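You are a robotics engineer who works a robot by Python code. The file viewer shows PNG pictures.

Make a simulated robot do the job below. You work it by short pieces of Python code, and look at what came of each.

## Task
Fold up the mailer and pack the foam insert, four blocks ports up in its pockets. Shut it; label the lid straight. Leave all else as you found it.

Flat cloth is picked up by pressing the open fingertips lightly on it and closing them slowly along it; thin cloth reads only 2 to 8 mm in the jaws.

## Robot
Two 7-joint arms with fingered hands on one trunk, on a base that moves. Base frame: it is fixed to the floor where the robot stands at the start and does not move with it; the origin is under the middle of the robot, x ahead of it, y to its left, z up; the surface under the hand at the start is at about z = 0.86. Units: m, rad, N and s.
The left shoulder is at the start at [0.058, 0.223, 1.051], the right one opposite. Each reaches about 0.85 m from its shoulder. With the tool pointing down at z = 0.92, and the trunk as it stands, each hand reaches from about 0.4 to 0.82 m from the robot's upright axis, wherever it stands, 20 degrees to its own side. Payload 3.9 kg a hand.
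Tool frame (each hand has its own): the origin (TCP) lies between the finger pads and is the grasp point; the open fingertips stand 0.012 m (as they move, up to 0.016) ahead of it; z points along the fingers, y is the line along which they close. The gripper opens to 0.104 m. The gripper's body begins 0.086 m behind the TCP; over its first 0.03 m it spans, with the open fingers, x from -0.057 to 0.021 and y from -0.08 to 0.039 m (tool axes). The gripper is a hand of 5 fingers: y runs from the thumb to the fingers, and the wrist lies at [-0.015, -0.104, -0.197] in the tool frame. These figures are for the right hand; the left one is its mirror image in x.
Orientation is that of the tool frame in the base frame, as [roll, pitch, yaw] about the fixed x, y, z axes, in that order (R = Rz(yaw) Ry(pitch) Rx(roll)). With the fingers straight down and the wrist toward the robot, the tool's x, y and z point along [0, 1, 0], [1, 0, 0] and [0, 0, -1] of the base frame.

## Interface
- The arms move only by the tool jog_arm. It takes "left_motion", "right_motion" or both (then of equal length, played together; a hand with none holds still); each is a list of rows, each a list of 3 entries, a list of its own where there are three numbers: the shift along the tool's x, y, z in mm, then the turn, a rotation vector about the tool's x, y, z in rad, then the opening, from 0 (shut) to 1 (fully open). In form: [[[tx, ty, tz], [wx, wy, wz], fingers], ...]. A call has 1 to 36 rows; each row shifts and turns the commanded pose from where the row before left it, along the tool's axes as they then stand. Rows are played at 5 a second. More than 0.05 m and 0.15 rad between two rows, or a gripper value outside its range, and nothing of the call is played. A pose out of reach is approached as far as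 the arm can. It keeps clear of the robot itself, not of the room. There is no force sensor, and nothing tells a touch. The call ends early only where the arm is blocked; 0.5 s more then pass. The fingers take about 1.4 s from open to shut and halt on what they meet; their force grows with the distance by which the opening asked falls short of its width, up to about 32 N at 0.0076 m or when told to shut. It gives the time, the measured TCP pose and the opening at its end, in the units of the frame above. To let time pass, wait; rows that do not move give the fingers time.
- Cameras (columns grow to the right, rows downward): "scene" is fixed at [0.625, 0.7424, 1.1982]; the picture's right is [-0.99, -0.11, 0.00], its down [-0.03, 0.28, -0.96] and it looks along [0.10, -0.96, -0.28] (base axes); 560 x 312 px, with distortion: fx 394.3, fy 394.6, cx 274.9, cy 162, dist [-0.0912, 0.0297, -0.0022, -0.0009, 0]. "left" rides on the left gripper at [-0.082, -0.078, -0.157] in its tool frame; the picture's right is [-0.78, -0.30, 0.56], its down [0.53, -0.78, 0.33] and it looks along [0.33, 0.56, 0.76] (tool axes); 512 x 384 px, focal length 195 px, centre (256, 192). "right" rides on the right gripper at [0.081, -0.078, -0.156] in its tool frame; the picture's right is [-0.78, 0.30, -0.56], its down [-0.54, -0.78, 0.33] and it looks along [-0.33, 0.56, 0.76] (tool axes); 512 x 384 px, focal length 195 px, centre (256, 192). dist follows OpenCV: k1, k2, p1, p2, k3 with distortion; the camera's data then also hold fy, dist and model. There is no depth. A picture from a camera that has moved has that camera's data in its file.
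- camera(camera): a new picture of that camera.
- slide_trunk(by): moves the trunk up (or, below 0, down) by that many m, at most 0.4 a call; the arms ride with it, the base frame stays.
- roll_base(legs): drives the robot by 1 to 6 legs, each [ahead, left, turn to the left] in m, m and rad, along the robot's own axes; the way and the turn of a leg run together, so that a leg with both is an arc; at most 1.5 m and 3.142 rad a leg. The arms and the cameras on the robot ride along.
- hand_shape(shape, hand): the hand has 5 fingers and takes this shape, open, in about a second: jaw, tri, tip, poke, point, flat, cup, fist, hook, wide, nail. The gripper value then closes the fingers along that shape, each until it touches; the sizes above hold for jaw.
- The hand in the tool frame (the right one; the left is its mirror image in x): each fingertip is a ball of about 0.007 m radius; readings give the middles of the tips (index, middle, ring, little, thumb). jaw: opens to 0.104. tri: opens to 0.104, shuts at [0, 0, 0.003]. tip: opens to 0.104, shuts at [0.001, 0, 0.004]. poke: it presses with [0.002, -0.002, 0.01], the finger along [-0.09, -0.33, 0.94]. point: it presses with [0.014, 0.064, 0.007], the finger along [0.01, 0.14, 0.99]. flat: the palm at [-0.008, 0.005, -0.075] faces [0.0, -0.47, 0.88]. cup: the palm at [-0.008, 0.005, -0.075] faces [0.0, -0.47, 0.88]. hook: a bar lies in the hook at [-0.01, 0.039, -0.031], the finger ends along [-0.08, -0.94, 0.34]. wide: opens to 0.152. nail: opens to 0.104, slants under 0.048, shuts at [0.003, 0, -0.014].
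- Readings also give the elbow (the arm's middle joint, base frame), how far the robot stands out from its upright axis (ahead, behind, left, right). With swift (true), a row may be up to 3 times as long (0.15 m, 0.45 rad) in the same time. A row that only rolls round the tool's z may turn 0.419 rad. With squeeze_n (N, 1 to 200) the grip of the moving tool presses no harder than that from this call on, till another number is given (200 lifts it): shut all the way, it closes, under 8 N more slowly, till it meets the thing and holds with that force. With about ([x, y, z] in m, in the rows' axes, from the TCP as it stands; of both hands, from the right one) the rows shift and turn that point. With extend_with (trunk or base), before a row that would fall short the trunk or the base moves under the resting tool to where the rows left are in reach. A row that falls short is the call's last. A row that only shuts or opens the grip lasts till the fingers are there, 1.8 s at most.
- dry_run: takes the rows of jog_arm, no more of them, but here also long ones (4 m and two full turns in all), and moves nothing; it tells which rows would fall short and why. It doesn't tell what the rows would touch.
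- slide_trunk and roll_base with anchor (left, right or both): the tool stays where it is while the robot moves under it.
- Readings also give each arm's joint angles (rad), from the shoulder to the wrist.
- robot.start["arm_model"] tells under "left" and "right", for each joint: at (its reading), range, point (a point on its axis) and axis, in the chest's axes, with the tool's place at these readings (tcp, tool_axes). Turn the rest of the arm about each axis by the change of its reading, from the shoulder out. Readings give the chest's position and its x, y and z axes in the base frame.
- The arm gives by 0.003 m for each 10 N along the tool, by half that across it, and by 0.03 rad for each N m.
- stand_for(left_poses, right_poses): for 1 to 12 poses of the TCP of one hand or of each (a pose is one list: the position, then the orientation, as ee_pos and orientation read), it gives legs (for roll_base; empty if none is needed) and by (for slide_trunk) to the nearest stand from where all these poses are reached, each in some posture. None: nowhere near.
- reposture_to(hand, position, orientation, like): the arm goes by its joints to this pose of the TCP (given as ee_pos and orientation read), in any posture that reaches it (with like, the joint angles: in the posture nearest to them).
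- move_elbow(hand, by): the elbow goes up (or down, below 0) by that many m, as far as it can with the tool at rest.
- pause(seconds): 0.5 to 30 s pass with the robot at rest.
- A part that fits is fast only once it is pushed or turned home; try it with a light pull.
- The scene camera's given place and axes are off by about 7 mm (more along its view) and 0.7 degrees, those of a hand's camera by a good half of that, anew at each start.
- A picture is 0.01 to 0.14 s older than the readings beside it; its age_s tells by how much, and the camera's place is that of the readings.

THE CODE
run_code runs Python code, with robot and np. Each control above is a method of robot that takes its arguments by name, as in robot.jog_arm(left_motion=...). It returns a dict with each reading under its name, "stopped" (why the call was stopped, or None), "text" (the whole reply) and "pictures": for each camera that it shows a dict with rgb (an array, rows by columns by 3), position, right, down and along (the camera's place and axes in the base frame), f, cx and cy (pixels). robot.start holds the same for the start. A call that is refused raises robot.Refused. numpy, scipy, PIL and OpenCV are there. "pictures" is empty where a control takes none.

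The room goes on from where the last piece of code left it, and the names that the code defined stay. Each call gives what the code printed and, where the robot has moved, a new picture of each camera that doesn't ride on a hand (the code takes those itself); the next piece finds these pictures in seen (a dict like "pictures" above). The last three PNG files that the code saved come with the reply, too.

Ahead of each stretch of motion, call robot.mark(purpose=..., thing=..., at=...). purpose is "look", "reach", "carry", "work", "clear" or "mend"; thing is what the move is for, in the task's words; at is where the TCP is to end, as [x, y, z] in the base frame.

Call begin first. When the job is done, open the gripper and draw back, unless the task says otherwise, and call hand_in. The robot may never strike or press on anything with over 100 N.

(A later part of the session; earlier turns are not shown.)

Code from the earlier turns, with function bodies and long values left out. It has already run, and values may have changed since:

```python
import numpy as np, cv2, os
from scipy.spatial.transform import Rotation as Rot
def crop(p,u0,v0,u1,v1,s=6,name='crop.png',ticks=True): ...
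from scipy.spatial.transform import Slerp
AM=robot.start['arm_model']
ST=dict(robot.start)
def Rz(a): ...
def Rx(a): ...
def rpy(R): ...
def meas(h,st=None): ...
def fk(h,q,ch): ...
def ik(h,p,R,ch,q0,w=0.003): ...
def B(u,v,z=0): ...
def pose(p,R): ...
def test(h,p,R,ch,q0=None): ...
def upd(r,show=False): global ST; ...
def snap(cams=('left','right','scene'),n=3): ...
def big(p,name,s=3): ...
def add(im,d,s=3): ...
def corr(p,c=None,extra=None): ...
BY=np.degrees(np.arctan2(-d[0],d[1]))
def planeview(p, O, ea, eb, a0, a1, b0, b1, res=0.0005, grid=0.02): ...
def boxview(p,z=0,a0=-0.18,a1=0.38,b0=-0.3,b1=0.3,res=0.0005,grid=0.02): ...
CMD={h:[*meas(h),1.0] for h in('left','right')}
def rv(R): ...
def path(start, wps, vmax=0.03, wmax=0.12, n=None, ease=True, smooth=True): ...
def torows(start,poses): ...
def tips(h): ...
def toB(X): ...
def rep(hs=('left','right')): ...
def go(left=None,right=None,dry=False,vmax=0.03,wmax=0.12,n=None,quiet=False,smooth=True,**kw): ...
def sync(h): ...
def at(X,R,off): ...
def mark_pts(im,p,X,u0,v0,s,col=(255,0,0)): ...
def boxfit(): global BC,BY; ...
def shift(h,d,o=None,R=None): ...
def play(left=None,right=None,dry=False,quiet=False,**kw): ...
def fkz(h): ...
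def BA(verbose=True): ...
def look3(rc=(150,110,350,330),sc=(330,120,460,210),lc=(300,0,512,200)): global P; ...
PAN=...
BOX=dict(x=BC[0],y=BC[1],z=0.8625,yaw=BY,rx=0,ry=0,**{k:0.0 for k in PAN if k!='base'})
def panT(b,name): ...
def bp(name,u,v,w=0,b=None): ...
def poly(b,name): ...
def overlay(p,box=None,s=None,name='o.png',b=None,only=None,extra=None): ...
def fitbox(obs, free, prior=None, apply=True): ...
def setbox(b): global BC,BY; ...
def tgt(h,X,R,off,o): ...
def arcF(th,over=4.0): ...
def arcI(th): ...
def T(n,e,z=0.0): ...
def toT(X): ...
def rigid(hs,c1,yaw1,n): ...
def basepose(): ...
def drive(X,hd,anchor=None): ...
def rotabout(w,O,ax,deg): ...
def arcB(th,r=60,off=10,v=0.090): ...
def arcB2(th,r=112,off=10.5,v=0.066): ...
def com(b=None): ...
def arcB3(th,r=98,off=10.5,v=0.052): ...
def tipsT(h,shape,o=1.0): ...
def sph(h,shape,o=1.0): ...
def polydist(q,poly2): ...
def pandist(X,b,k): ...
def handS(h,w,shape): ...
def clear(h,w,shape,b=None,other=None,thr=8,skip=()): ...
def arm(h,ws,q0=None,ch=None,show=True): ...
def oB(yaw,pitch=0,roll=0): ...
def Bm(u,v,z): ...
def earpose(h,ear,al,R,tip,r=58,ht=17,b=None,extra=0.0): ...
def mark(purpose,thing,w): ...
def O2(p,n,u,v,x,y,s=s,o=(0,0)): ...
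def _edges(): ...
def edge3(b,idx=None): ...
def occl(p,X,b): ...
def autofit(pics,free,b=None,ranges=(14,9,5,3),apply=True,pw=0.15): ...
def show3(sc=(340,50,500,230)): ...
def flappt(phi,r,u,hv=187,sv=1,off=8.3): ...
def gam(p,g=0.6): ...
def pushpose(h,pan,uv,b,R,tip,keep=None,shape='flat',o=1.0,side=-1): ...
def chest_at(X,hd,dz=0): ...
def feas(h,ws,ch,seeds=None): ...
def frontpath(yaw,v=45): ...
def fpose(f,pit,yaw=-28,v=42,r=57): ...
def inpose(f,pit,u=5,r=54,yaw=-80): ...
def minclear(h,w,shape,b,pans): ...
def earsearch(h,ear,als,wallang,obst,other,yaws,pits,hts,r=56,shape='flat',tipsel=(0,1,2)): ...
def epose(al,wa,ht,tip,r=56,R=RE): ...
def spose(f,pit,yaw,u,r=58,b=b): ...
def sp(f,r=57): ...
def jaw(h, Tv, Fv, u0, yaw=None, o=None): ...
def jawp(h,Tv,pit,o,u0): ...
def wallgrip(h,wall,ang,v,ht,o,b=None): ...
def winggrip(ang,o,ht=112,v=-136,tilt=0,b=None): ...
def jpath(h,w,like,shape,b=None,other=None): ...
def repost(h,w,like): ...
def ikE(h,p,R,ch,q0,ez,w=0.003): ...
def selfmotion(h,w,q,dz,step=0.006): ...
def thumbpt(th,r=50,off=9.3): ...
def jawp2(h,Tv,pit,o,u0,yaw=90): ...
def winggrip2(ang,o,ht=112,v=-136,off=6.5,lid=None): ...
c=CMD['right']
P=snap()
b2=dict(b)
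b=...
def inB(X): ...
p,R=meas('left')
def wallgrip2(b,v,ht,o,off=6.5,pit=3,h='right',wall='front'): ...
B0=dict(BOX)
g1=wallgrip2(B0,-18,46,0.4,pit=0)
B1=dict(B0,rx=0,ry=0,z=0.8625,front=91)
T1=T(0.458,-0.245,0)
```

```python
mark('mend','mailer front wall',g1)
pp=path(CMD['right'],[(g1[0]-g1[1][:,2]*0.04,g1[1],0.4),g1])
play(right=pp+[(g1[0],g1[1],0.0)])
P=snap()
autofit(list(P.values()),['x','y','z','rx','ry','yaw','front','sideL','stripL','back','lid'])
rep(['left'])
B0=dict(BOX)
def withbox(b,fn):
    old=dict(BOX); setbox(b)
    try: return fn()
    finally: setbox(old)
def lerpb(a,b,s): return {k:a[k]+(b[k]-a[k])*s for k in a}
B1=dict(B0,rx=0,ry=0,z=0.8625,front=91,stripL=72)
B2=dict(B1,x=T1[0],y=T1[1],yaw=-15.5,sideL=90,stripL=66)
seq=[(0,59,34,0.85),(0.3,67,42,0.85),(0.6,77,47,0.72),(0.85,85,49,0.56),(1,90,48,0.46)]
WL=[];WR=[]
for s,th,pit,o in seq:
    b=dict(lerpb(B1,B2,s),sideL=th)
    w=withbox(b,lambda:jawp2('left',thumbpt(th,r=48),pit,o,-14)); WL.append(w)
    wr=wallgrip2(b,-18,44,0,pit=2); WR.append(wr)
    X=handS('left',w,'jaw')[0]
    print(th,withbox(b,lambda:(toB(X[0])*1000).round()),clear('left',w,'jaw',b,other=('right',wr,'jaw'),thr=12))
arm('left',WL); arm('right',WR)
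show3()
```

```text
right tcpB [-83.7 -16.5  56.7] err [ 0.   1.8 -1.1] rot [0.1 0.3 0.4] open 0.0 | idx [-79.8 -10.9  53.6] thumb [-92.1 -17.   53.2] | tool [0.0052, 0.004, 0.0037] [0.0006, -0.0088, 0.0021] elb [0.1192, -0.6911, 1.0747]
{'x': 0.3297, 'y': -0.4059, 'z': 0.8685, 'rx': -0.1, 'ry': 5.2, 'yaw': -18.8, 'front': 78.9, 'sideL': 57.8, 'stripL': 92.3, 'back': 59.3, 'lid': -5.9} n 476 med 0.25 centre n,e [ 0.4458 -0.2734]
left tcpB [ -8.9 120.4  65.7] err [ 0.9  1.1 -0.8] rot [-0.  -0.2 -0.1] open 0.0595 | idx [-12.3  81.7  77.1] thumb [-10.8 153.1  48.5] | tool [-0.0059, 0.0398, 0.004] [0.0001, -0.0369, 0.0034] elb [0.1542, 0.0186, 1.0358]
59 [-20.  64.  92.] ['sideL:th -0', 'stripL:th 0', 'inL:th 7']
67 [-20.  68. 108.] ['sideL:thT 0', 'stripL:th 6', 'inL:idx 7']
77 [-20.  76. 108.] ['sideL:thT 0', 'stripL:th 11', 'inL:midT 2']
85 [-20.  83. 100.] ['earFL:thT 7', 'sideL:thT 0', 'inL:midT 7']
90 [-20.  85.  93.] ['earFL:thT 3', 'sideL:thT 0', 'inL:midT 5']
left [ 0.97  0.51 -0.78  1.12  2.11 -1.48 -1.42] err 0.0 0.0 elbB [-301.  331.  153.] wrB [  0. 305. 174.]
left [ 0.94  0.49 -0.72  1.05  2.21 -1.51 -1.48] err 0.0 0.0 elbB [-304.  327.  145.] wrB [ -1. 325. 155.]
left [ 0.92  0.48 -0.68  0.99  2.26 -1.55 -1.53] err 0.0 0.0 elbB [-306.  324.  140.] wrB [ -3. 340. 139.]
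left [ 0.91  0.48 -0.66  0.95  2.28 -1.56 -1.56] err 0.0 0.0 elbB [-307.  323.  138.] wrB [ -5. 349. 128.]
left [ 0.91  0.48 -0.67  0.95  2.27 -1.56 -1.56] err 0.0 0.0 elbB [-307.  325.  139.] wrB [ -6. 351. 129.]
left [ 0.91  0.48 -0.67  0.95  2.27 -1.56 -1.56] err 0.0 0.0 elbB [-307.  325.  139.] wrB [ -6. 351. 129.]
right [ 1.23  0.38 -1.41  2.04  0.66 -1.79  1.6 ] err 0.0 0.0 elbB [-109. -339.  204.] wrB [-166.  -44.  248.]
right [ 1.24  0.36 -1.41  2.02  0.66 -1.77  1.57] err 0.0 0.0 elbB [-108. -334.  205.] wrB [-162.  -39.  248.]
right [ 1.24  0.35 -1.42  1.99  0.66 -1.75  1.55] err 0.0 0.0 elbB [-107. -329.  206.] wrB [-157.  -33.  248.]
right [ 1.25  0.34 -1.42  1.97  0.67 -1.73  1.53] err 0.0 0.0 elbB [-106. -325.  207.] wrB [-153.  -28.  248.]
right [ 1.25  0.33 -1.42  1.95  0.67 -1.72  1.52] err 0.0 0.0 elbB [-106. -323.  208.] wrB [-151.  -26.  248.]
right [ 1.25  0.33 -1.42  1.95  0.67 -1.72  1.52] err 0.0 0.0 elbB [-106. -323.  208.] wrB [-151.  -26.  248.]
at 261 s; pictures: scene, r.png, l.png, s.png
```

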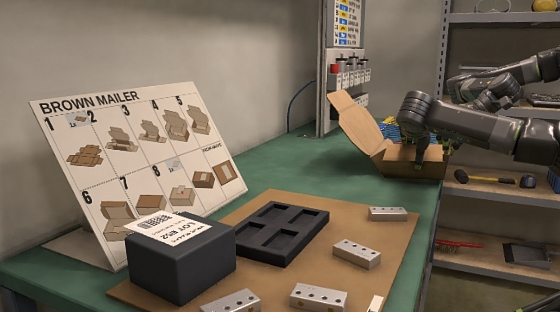

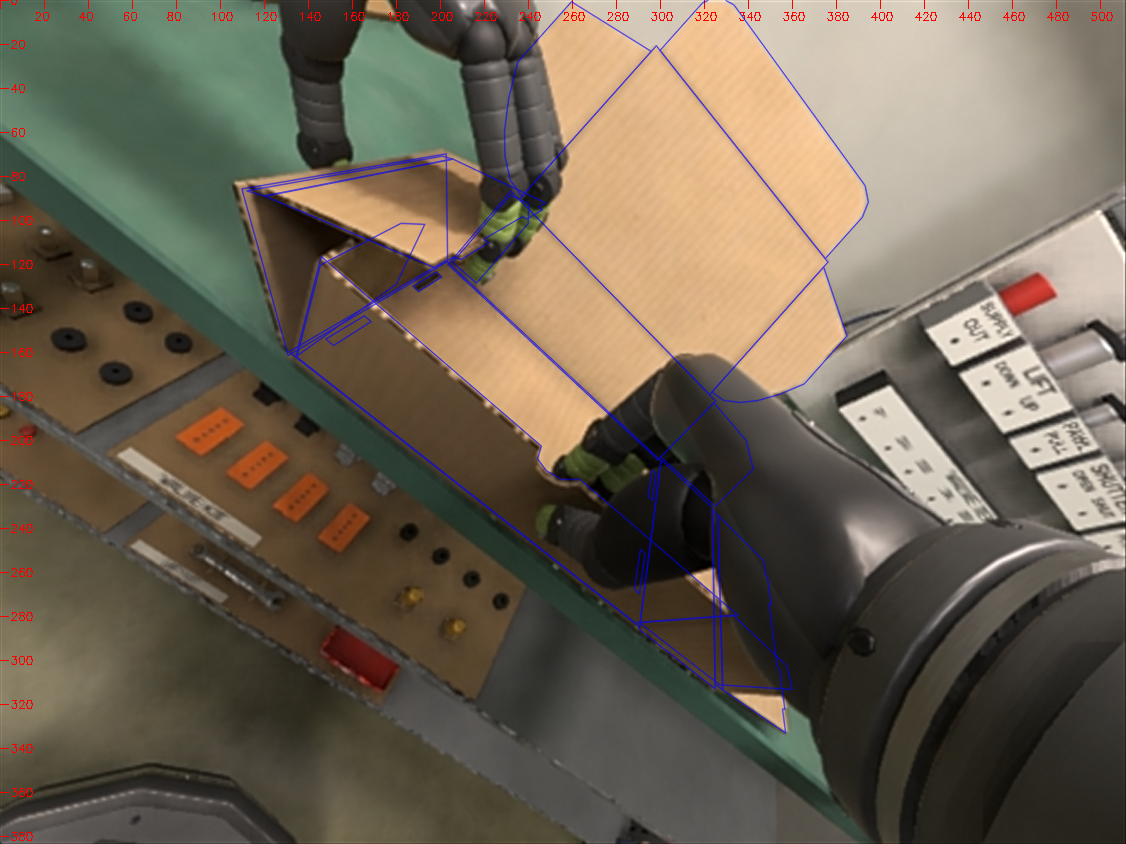

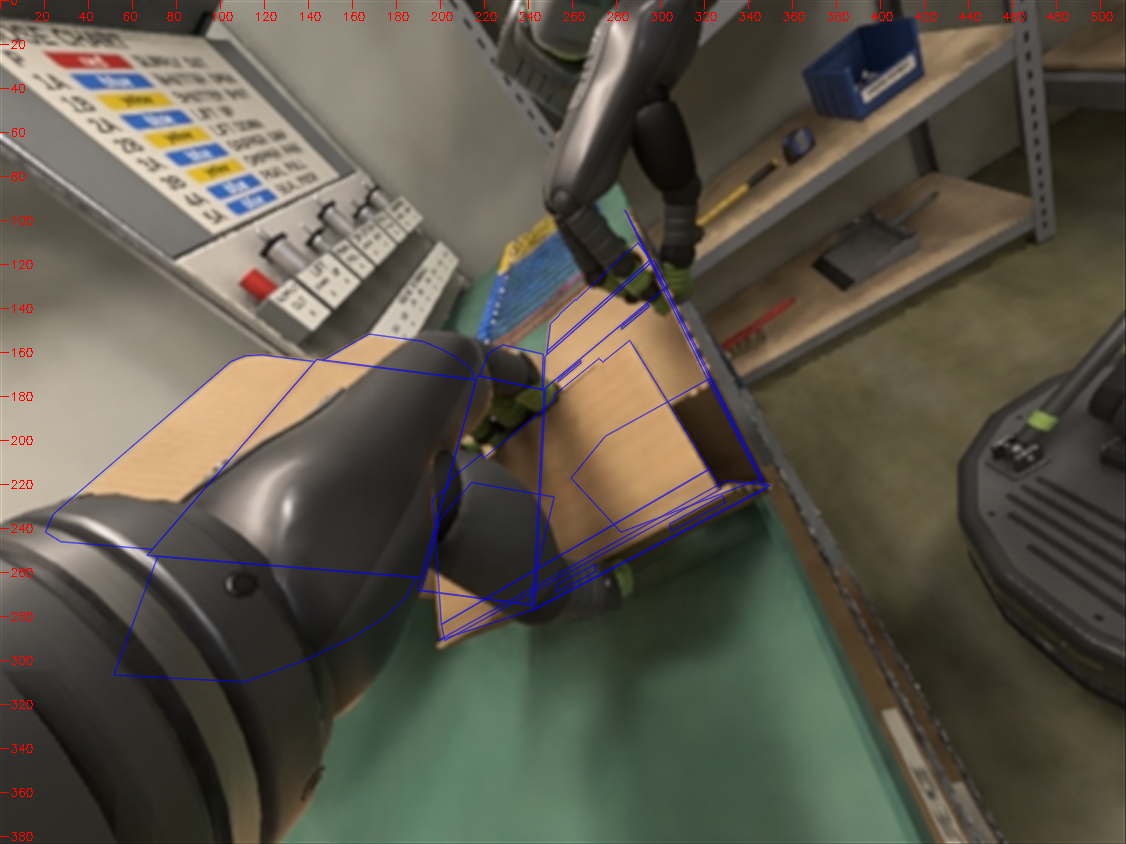

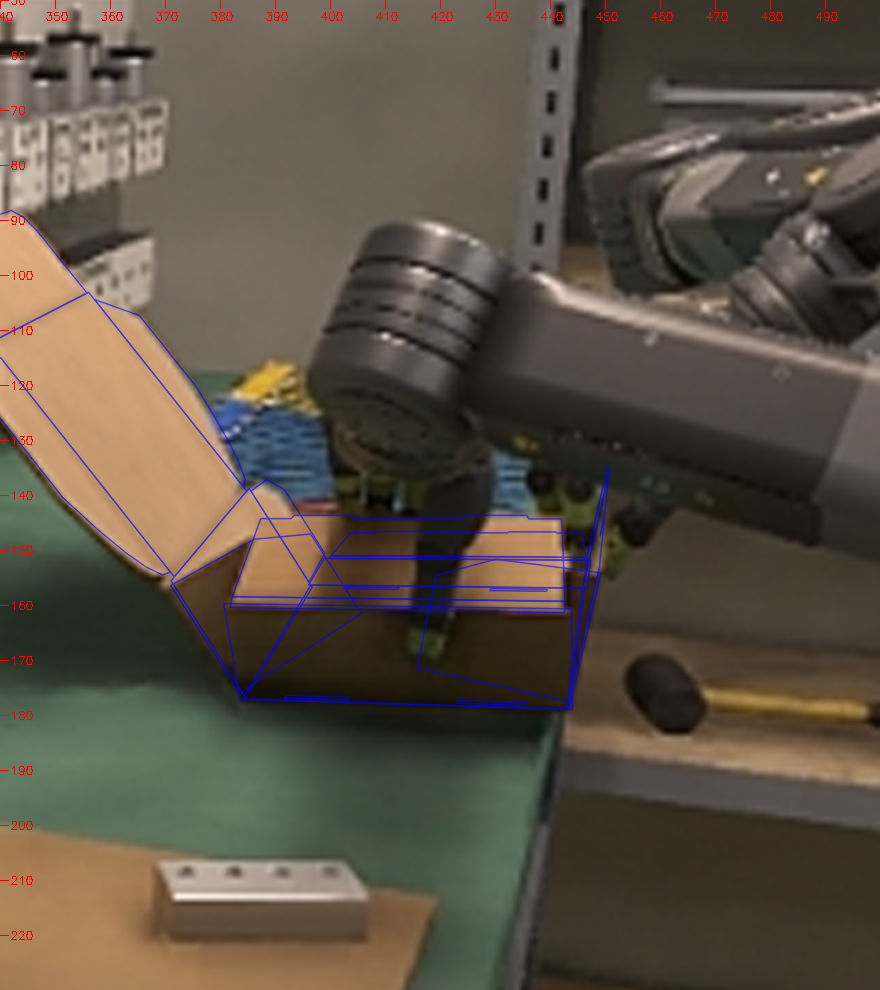

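```python
Rp,t=panT(BOX,'front'); p,R=meas('right'); q=(p+R[:,2]*0.003-t)@Rp*1000; print('grip in wall frame',q)
ht=-q[0]-76.5; vg=q[1]
WR=[]
for s,th,pit,o in seq:
    b=dict(lerpb(B1,B2,0.15+0.85*s),sideL=th); w=wallgrip2(b,vg,ht,0,pit=3); WR.append((w[0]-np.array([0,0,0.001*(1+s)]),w[1],0.0))
WL=[]
for s,th,pit,o in seq:
    b=dict(lerpb(B1,B2,0.15+0.85*s),sideL=th); WL.append(withbox(b,lambda:jawp2('left',thumbpt(th,r=48),pit,o,-14)))
mark('mend','mailer left side wall',WL[-1])
L=path(CMD['left'],[WL[0]],n=5)+path(WL[0],WL[1:],n=9)
R_=[tuple(CMD['right'])]*2+path(CMD['right'],[WR[0]],n=3)+path(WR[0],WR[1:],n=9)
play(left=L,right=R_)
P=snap(); setbox(dict(B2,sideL=88,stripL=64,earFL=95,earBL=115))
autofit(list(P.values()),['x','y','yaw','front','sideL','stripL','back','lid'])
rep()
show3()
```

```text
grip in wall frame [-118.28609478  -18.74551046    2.72204273]
left tcpB [ -7.2 134.4  72.5] err [ 0.9  0.2 -2. ] rot [ 0.  -0.4  0.1] open 0.07 | idx [-11.2 103.7  98.3] thumb [ -8.2 156.9  40.5] | tool [-0.0057, 0.0396, 0.0052] [0.0001, -0.0389, 0.0047] elb [0.1436, -0.0, 0.9994]
right tcpB [-62.6   5.8  42.7] err [-1.8  1.   1.3] rot [-0.1  0.4  0.1] open 0.0 | idx [-59.8  11.6  38.7] thumb [-71.7   4.4  41.5] | tool [0.0052, 0.004, 0.0037] [0.0002, -0.0091, 0.0019] elb [0.1255, -0.6772, 1.0676]
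{'x': 0.3462, 'y': -0.39, 'yaw': -22.2, 'front': 92.1, 'sideL': 75.5, 'stripL': 74.3, 'back': 58.2, 'lid': -4.1} n 341 med 0.31 centre n,e [ 0.456  -0.2528]
left tcpB [-24.4 112.7  72.5] err [ 0.9  0.2 -2. ] rot [ 0.  -0.4  0.1] open 0.07 | idx [-26.6  81.8  98.3] thumb [-26.7 135.2  40.5] | tool [-0.0057, 0.0396, 0.0052] [0.0001, -0.0389, 0.0047] elb [0.1436, -0.0, 0.9994]
right tcpB [-72.  -18.9  42.7] err [-1.9  0.9  1.3] rot [-0.1  0.4  0.1] open 0.0 | idx [-69.6 -13.   38.7] thumb [-81.1 -20.8  41.5] | tool [0.0052, 0.004, 0.0037] [0.0002, -0.0091, 0.0019] elb [0.1255, -0.6772, 1.0676]
at 265 s; pictures: scene, r.png, l.png, s.png
```

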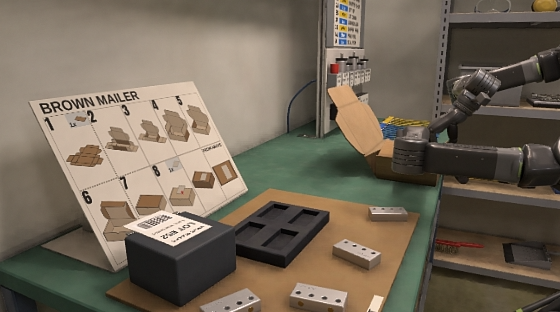

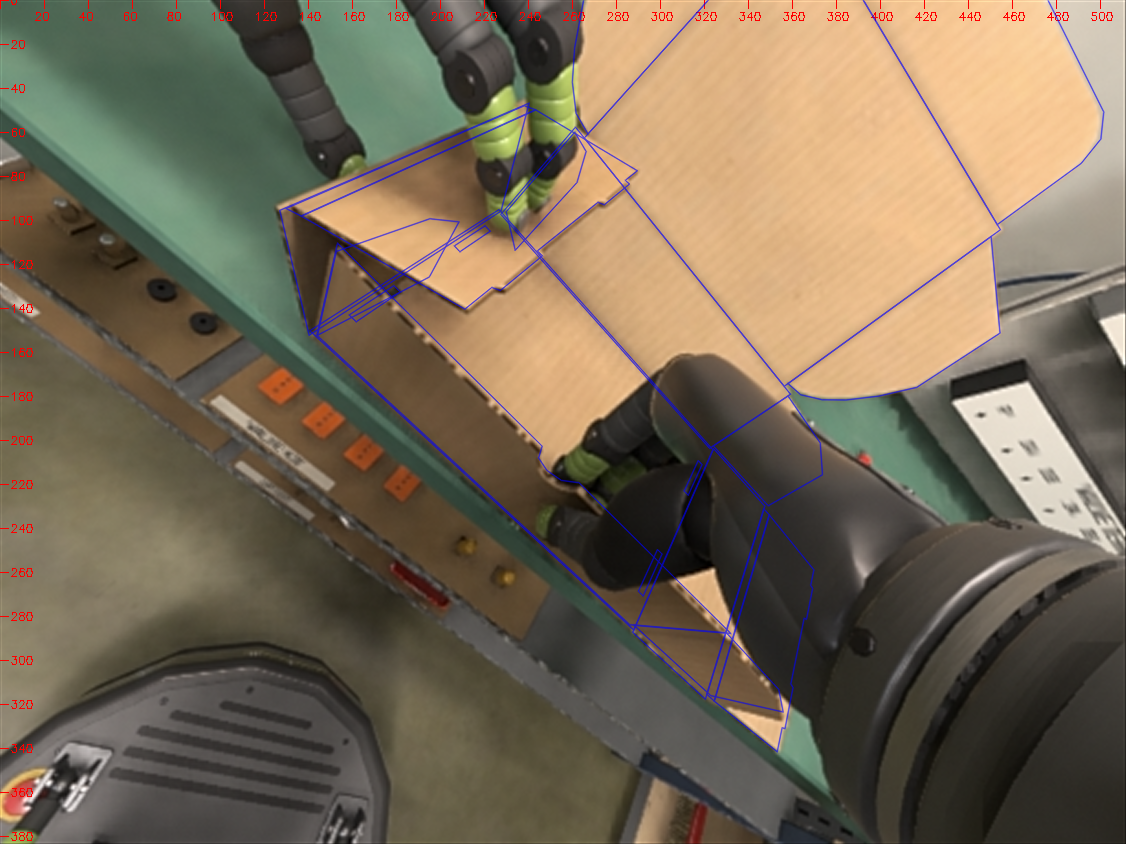

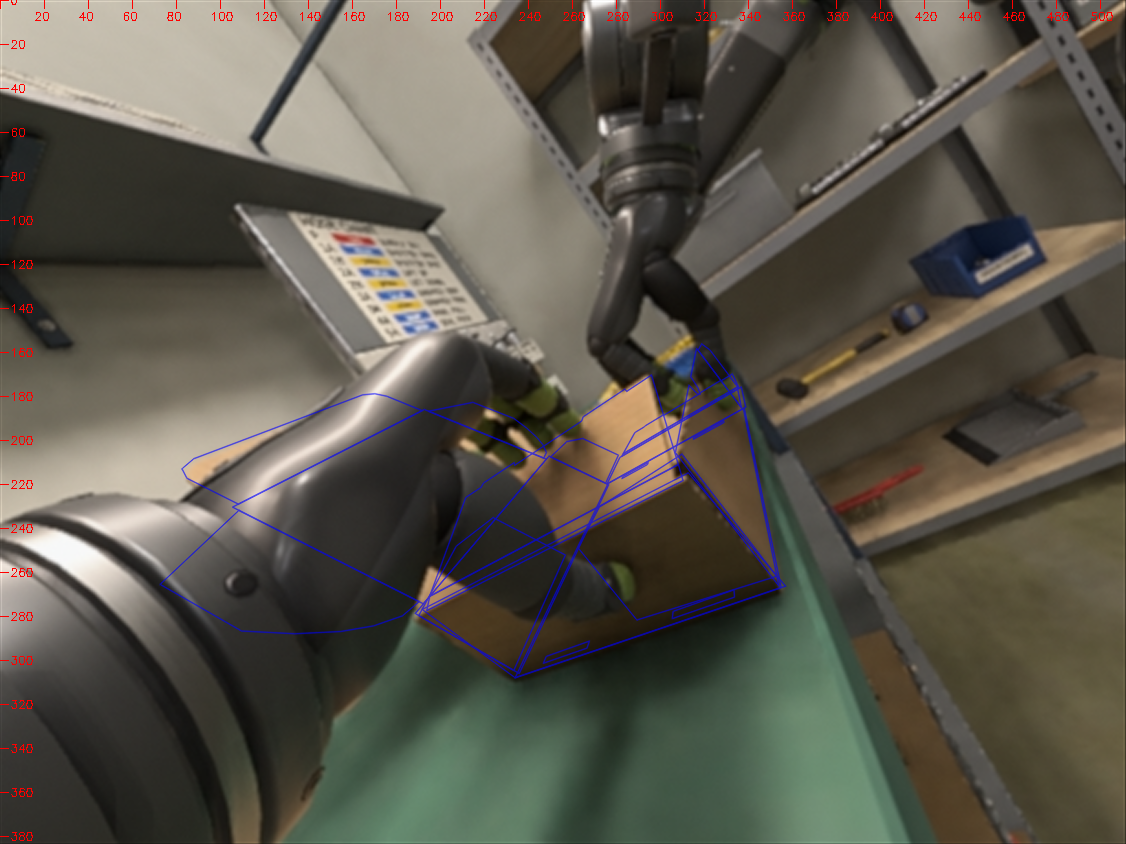

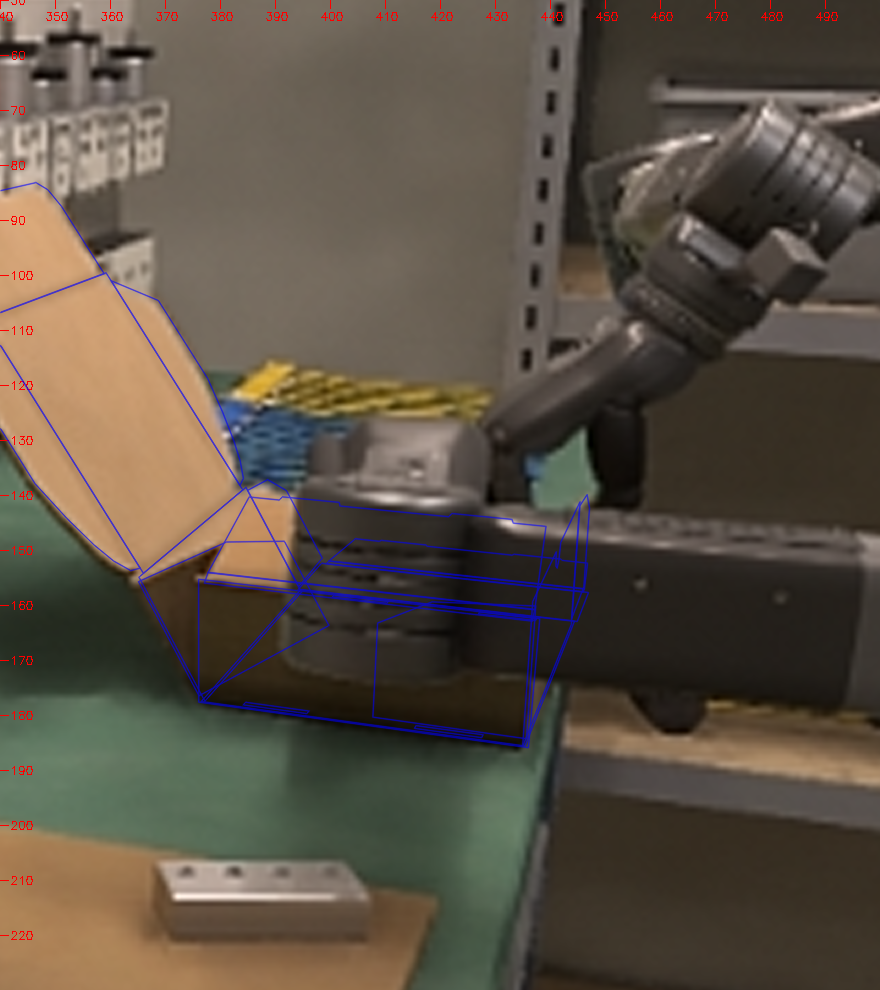

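```python
r=robot.camera(camera='left'); print(r['text'])
def ftips(h):
    p,R=meas(h); return p+np.array(ST[h+'_fingertips'])@R.T
print(inB(ftips('left')).round(1)); print(ST['left_fingertips']); print(tipsT('left','jaw',0.46))
print([pandist(ftips('left'),BOX,k).round(1) for k in ('sideL','inL')])
crop(P['right'],110,0,310,170,s=5.5,name='r.png'); crop(P['left'],170,130,370,320,s=5,name='l.png')
```

```text
taken
[[-26.6  81.8  98.3]
 [-10.   83.7 100.6]
 [  5.   90.5 100.3]
 [ 19.6 101.1 109.7]
 [-26.7 135.2  40.5]]
[[-0.0057, 0.0396, 0.0052], [0.011, 0.0412, 0.0038], [0.0267, 0.0376, 0.0003], [0.0425, 0.0386, -0.0124], [0.0001, -0.0389, 0.0047]]
[[-0.006    0.03092  0.00354]
 [ 0.011    0.03092  0.004  ]
 [ 0.02746  0.03192  0.     ]
 [ 0.04246  0.03162 -0.01522]
 [-0.      -0.03192  0.00254]]
[array([61.6, 61.2, 55.5, 54.9,  4.9]), array([ 7.9, 10.7, 13. , 25.7, 28.5])]
at 266 s; pictures: r.png, l.png
```

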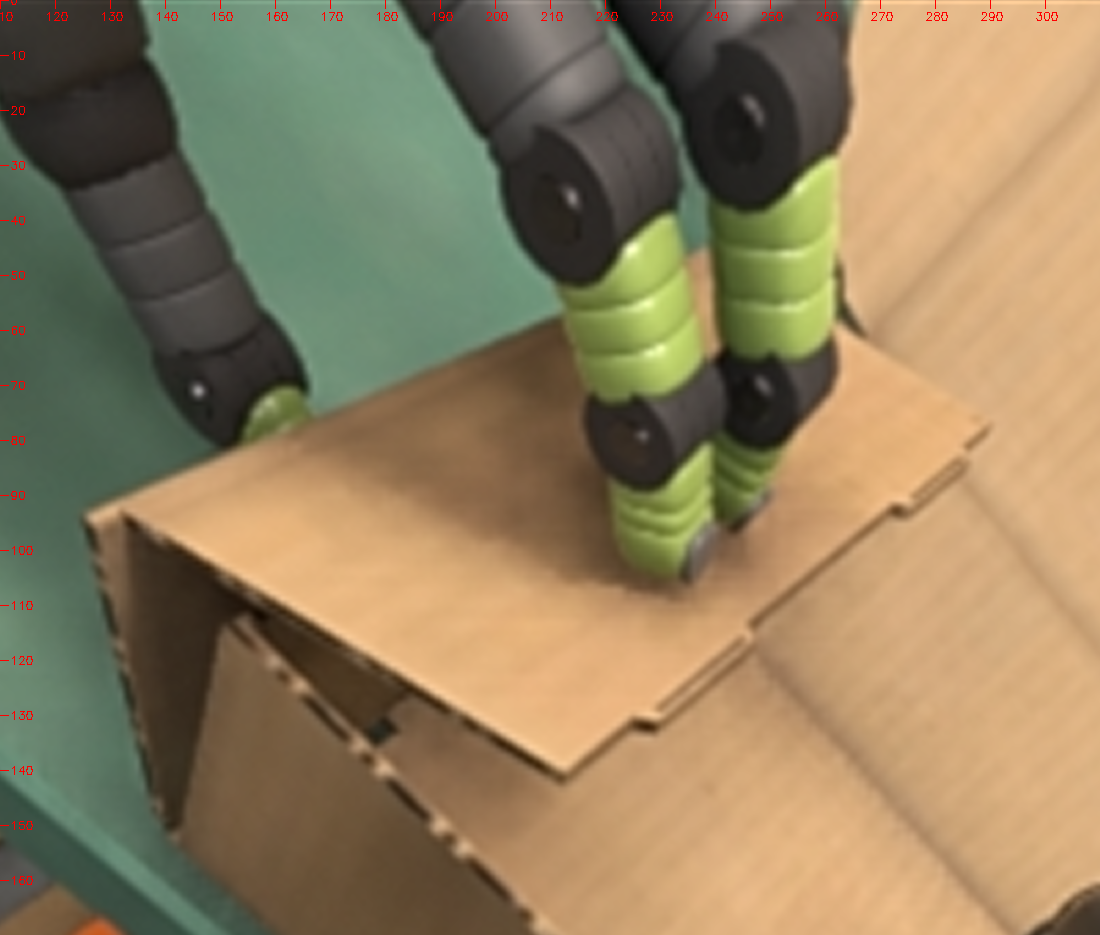

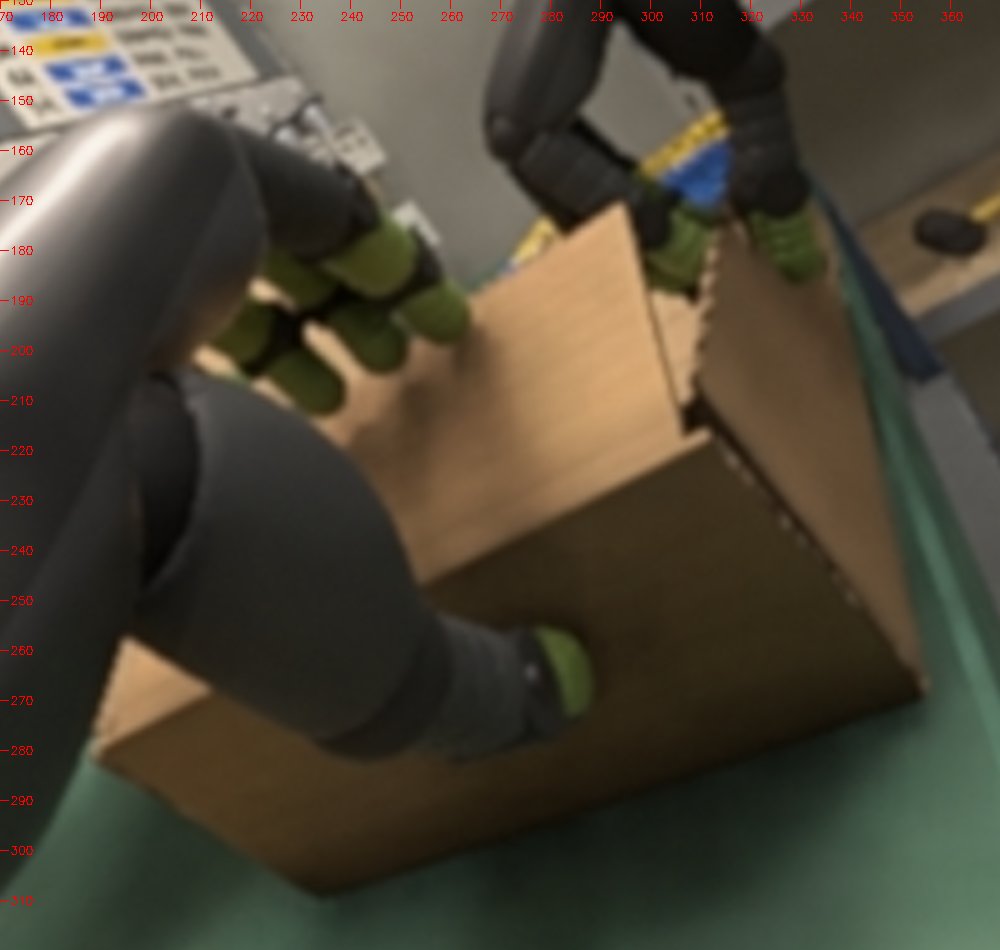

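```python
W=[jawp2('left',(131,39),46,0.6,-18),jawp2('left',(126.5,36),43,0.6,-14),jawp2('left',(126.5,35.5),37.5,0.6,-14)]
wr=(CMD['right'][0]-np.array([0,0,0.0035]),CMD['right'][1],0.0)
mark('work','mailer left inner wall',W[-1])
c0=(CMD['left'][0],CMD['left'][1],0.6)
L=[c0,c0]+path(c0,W,n=7)
play(left=L,right=path(CMD['right'],[wr],n=2))
P=snap(); setbox(dict(BOX,sideL=88,stripL=68))
autofit(list(P.values()),['x','y','yaw','front','sideL','stripL','back','lid'])
rep(); print(inB(ftips('left')).round(1)); print([pandist(ftips('left'),BOX,k).round(1) for k in ('sideL','inL')])
overlay(P['right'],box=(110,0,310,170),s=5.5,name='r.png'); overlay(P['left'],box=(170,130,390,340),s=5,name='l.png')
```

```text
left tcpB [-14.2  97.9  66.6] err [0.2 2.  3. ] rot [-0.6 -0.2  0.3] open 0.0617 | idx [-20.8  65.4  86.3] thumb [-13.1 126.5  40.6] | tool [-0.0066, 0.0377, 0.0044] [0.0011, -0.0385, 0.0029] elb [0.1697, -0.0292, 1.0267]
right tcpB [-71.7 -18.7  42.3] err [-1.5  1.1  4.4] rot [ 0.1 -0.   0.1] open 0.0 | idx [-69.3 -12.7  38.3] thumb [-81.4 -20.6  41.2] | tool [0.0052, 0.004, 0.0037] [0.0004, -0.0098, 0.0018] elb [0.1255, -0.6772, 1.0676]
{'x': 0.3473, 'y': -0.3908, 'yaw': -22.4, 'front': 91.9, 'sideL': 89.6, 'stripL': 71.0, 'back': 63.3, 'lid': -4.0} n 334 med 0.33 centre n,e [ 0.4574 -0.2532]
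left tcpB [-15.9  98.2  66.6] err [0.2 2.  3. ] rot [-0.6 -0.2  0.3] open 0.0617 | idx [-22.4  65.7  86.3] thumb [-14.9 126.7  40.6] | tool [-0.0066, 0.0377, 0.0044] [0.0011, -0.0385, 0.0029] elb [0.1697, -0.0292, 1.0267]
right tcpB [-73.  -18.6  42.3] err [-1.5  1.1  4.4] rot [ 0.1 -0.   0.1] open 0.0 | idx [-70.6 -12.7  38.3] thumb [-82.7 -20.5  41.2] | tool [0.0052, 0.004, 0.0037] [0.0004, -0.0098, 0.0018] elb [0.1255, -0.6772, 1.0676]
[[-22.4  65.7  86.3]
 [ -5.4  65.5  87.4]
 [ 10.8  68.7  90.3]
 [ 27.1  73.3 101.5]
 [-14.9 126.7  40.6]]
[array([54.8, 55.4, 53.5, 55.4,  7.2]), array([ 5.4,  6.5, 10. , 21.8, 32.4])]
at 268 s; pictures: scene, r.png, l.png
```

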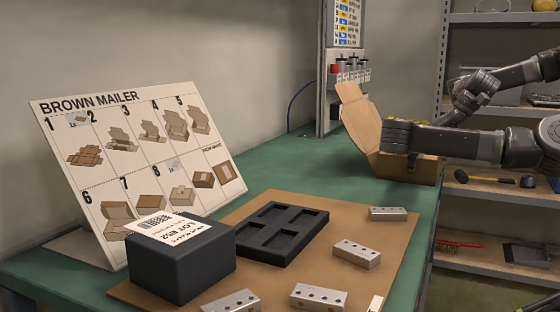

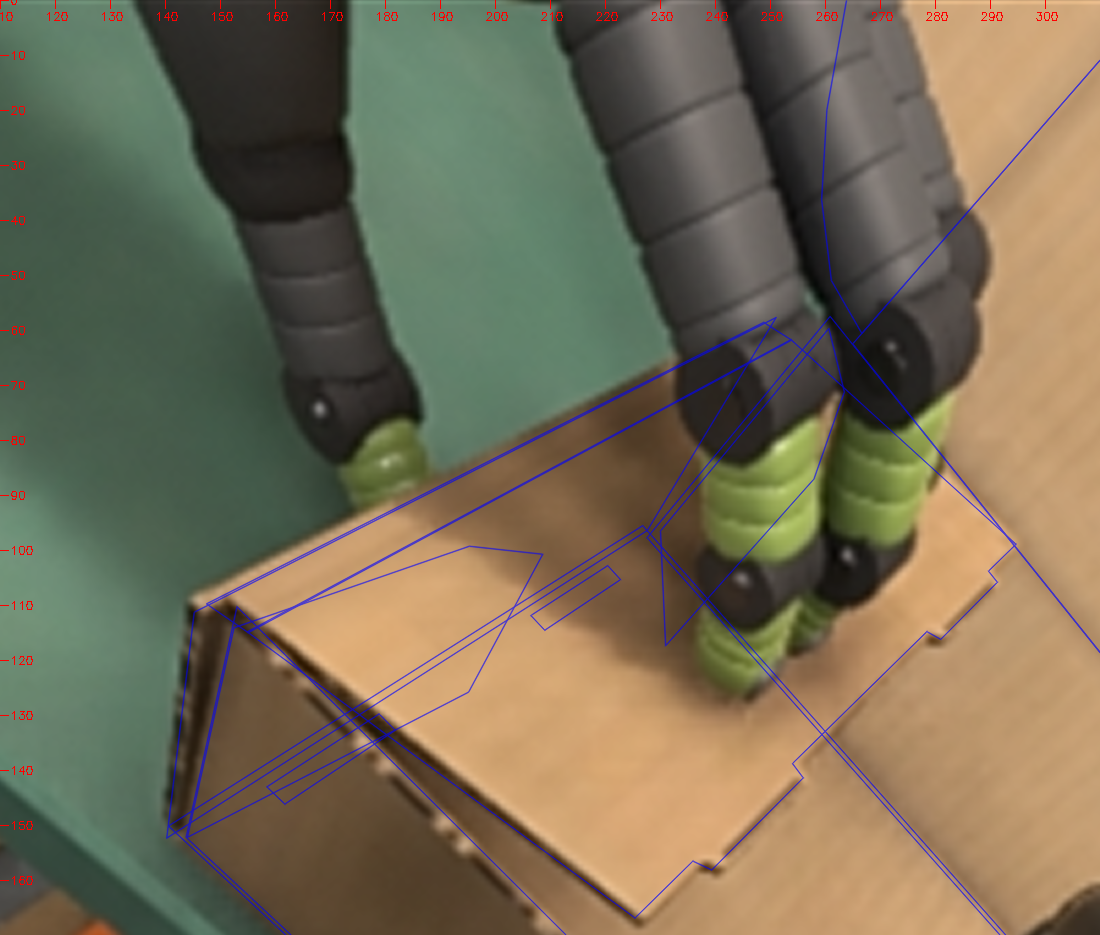

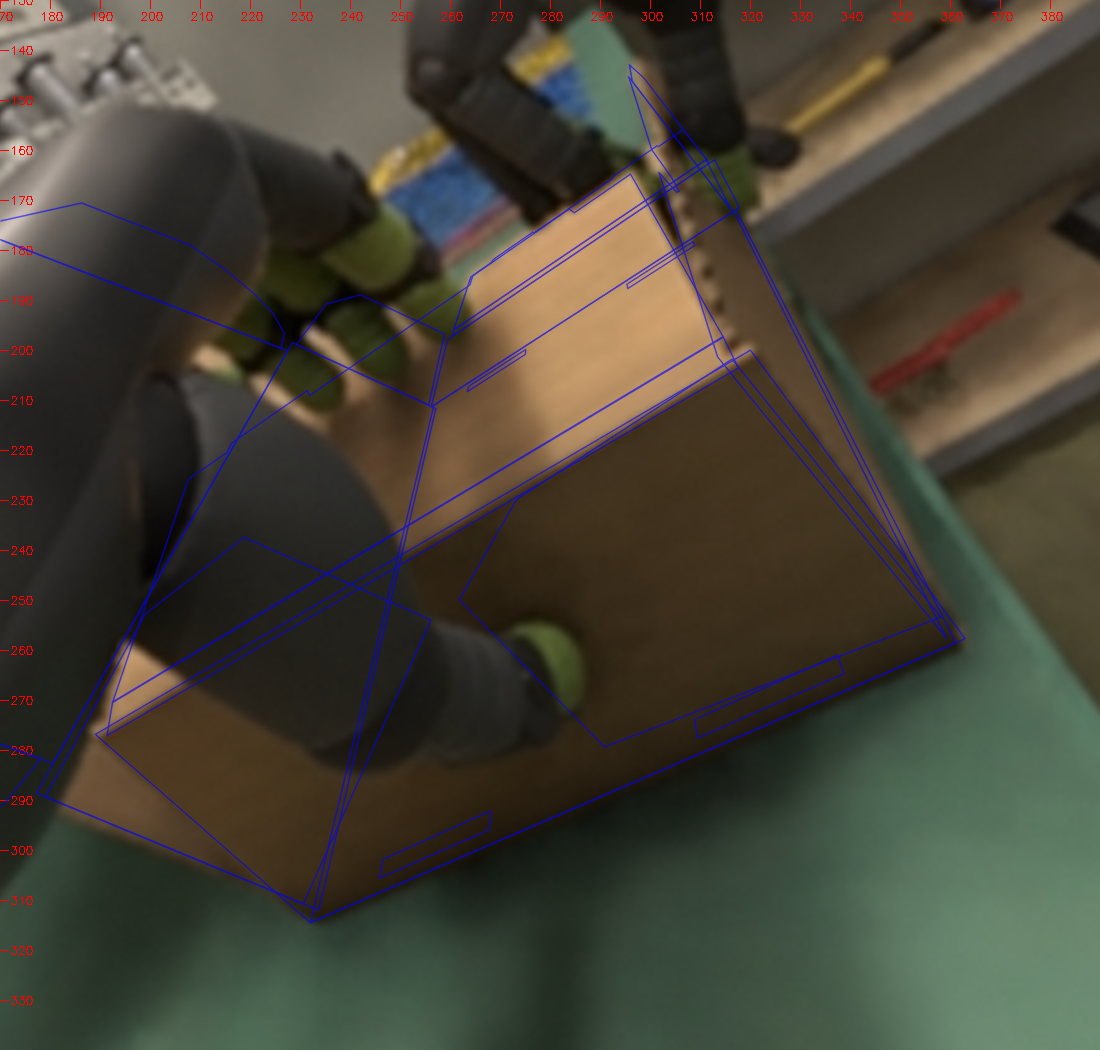

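```python
a0=BOX['back']
wg=winggrip2(a0,0.45); wpre=winggrip2(a0,0.5,v=-190)
c=list(CMD['right'])
sl=Slerp([0,1],Rot.from_matrix([c[1],wg[1]]))
W1=(c[0]+np.array([0,0,0.003]),c[1],0.4)
WS=[(Bm(-74,-30,105),sl(0.05).as_matrix(),0.45),(Bm(10,-150,142),sl(0.55).as_matrix(),0.5),(Bm(98,-205,115),sl(0.95).as_matrix(),0.5),wpre,wg]
pp=path(W1,WS,vmax=0.035,wmax=0.13)
bb=dict(BOX,front=83)
print([(i,clear('right',w,'jaw',bb,other=('left',CMD['left'],'jaw'),thr=12)) for i,w in enumerate(pp) if clear('right',w,'jaw',bb,other=('left',CMD['left'],'jaw'),thr=12)])
mark('reach','mailer lid wing',wg)
play(right=[(W1[0],c[1],0.0),W1]+pp[:6])
P=snap()
autofit(list(P.values()),['x','y','yaw','front','sideL','stripL','back','lid'])
rep(['left'])
show3()
```

```text
[(0, ['front:thT 10']), (1, ['front:thT 10'])]
right tcpB [-53.8 -64.9 125.8] err [ 0.4 -1.4 -0.9] rot [0.2 0.  0.3] open 0.0482 | idx [-24.6 -53.4 121. ] thumb [-85.8 -68.5 126.2] | tool [0.0063, 0.0308, 0.0039] [-0.0003, -0.0321, 0.0033] elb [0.0743, -0.7641, 1.0792]
{'x': 0.3473, 'y': -0.3911, 'yaw': -22.7, 'front': 91.3, 'sideL': 91.6, 'stripL': 69.7, 'back': 64.0, 'lid': -4.5} n 405 med 0.29 centre n,e [ 0.4575 -0.2535]
left tcpB [-15.4  98.4  65.1] err [1.5 2.  1.5] rot [-0.5 -0.2  0.1] open 0.0621 | idx [-21.7  65.9  84.7] thumb [-15.6 128.4  38.3] | tool [-0.0066, 0.0377, 0.0044] [-0.0001, -0.0402, 0.0027] elb [0.1677, -0.0285, 1.0305]
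at 272 s; pictures: scene, r.png, l.png, s.png
```

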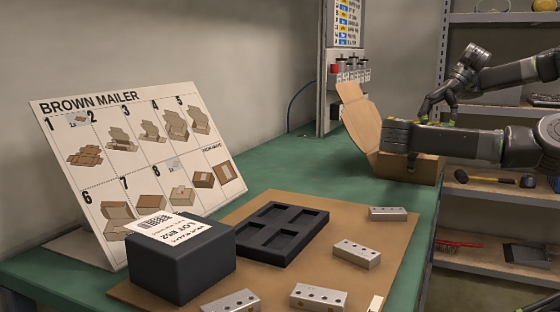

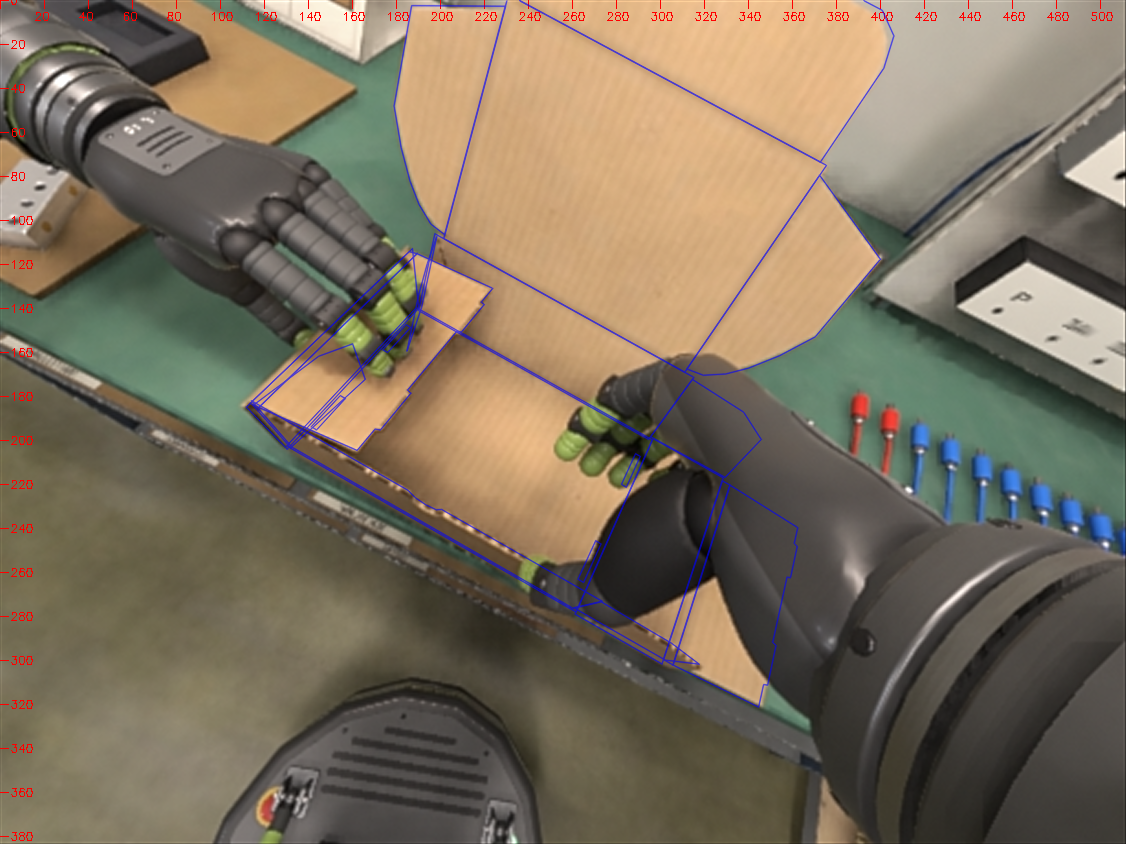

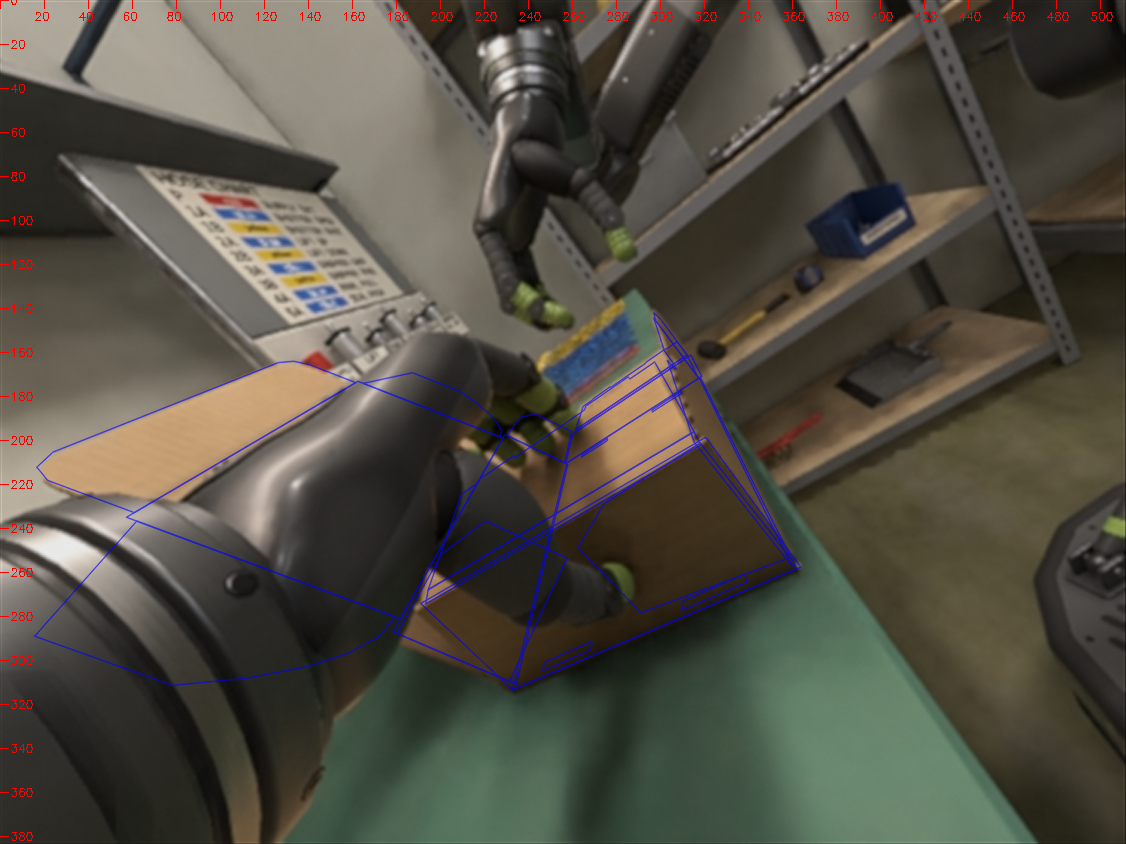

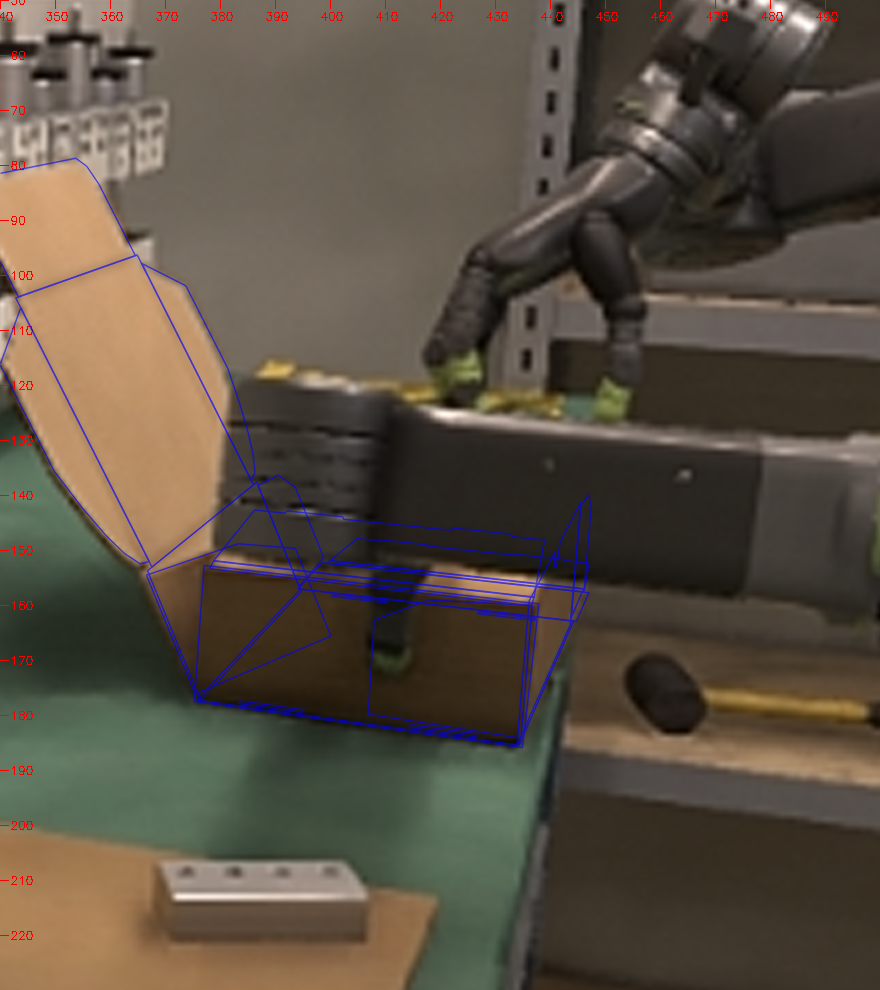

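```python
a0=BOX['back']
wg=winggrip2(a0,0.4); wpre=winggrip2(a0,0.5,v=-190)
pp2=path(CMD['right'],[WS[1],WS[2],wpre,wg],vmax=0.035,wmax=0.13)
print([(i,clear('right',w,'jaw',BOX,thr=12)) for i,w in enumerate(pp2) if clear('right',w,'jaw',BOX,thr=12)])
play(right=pp2)
P=snap()
autofit(list(P.values()),['x','y','yaw','front','sideL','stripL','back','lid','earBL'],apply=True)
Rp,t=panT(BOX,'wingR'); print(((ftips('right')-t)@Rp*1000).round(1))
show3()
```

```text
[]
right tcpB [ 130.1 -139.7   97.6] err [ 0.4 -0.4 -0.1] rot [0.2 0.1 0. ] open 0.0401 | idx [ 157.5 -135.2   91.6] thumb [ 105.3 -136.6  108.7] | tool [0.0057, 0.0274, 0.0045] [-0.0001, -0.0272, 0.0032] elb [-0.0435, -0.813, 1.0072]
{'x': 0.3474, 'y': -0.392, 'yaw': -22.3, 'front': 91.0, 'sideL': 91.9, 'stripL': 70.6, 'back': 63.8, 'lid': -3.9, 'earBL': 134.0} n 411 med 0.32 centre n,e [ 0.4579 -0.2543]
[[ 196.8 -135.6  -28.2]
 [ 180.5 -136.1  -30.6]
 [ 165.  -140.   -33.2]
 [ 148.7 -151.9  -35.8]
 [ 185.5 -136.5   25.5]]
at 275 s; pictures: scene, r.png, l.png, s.png
```

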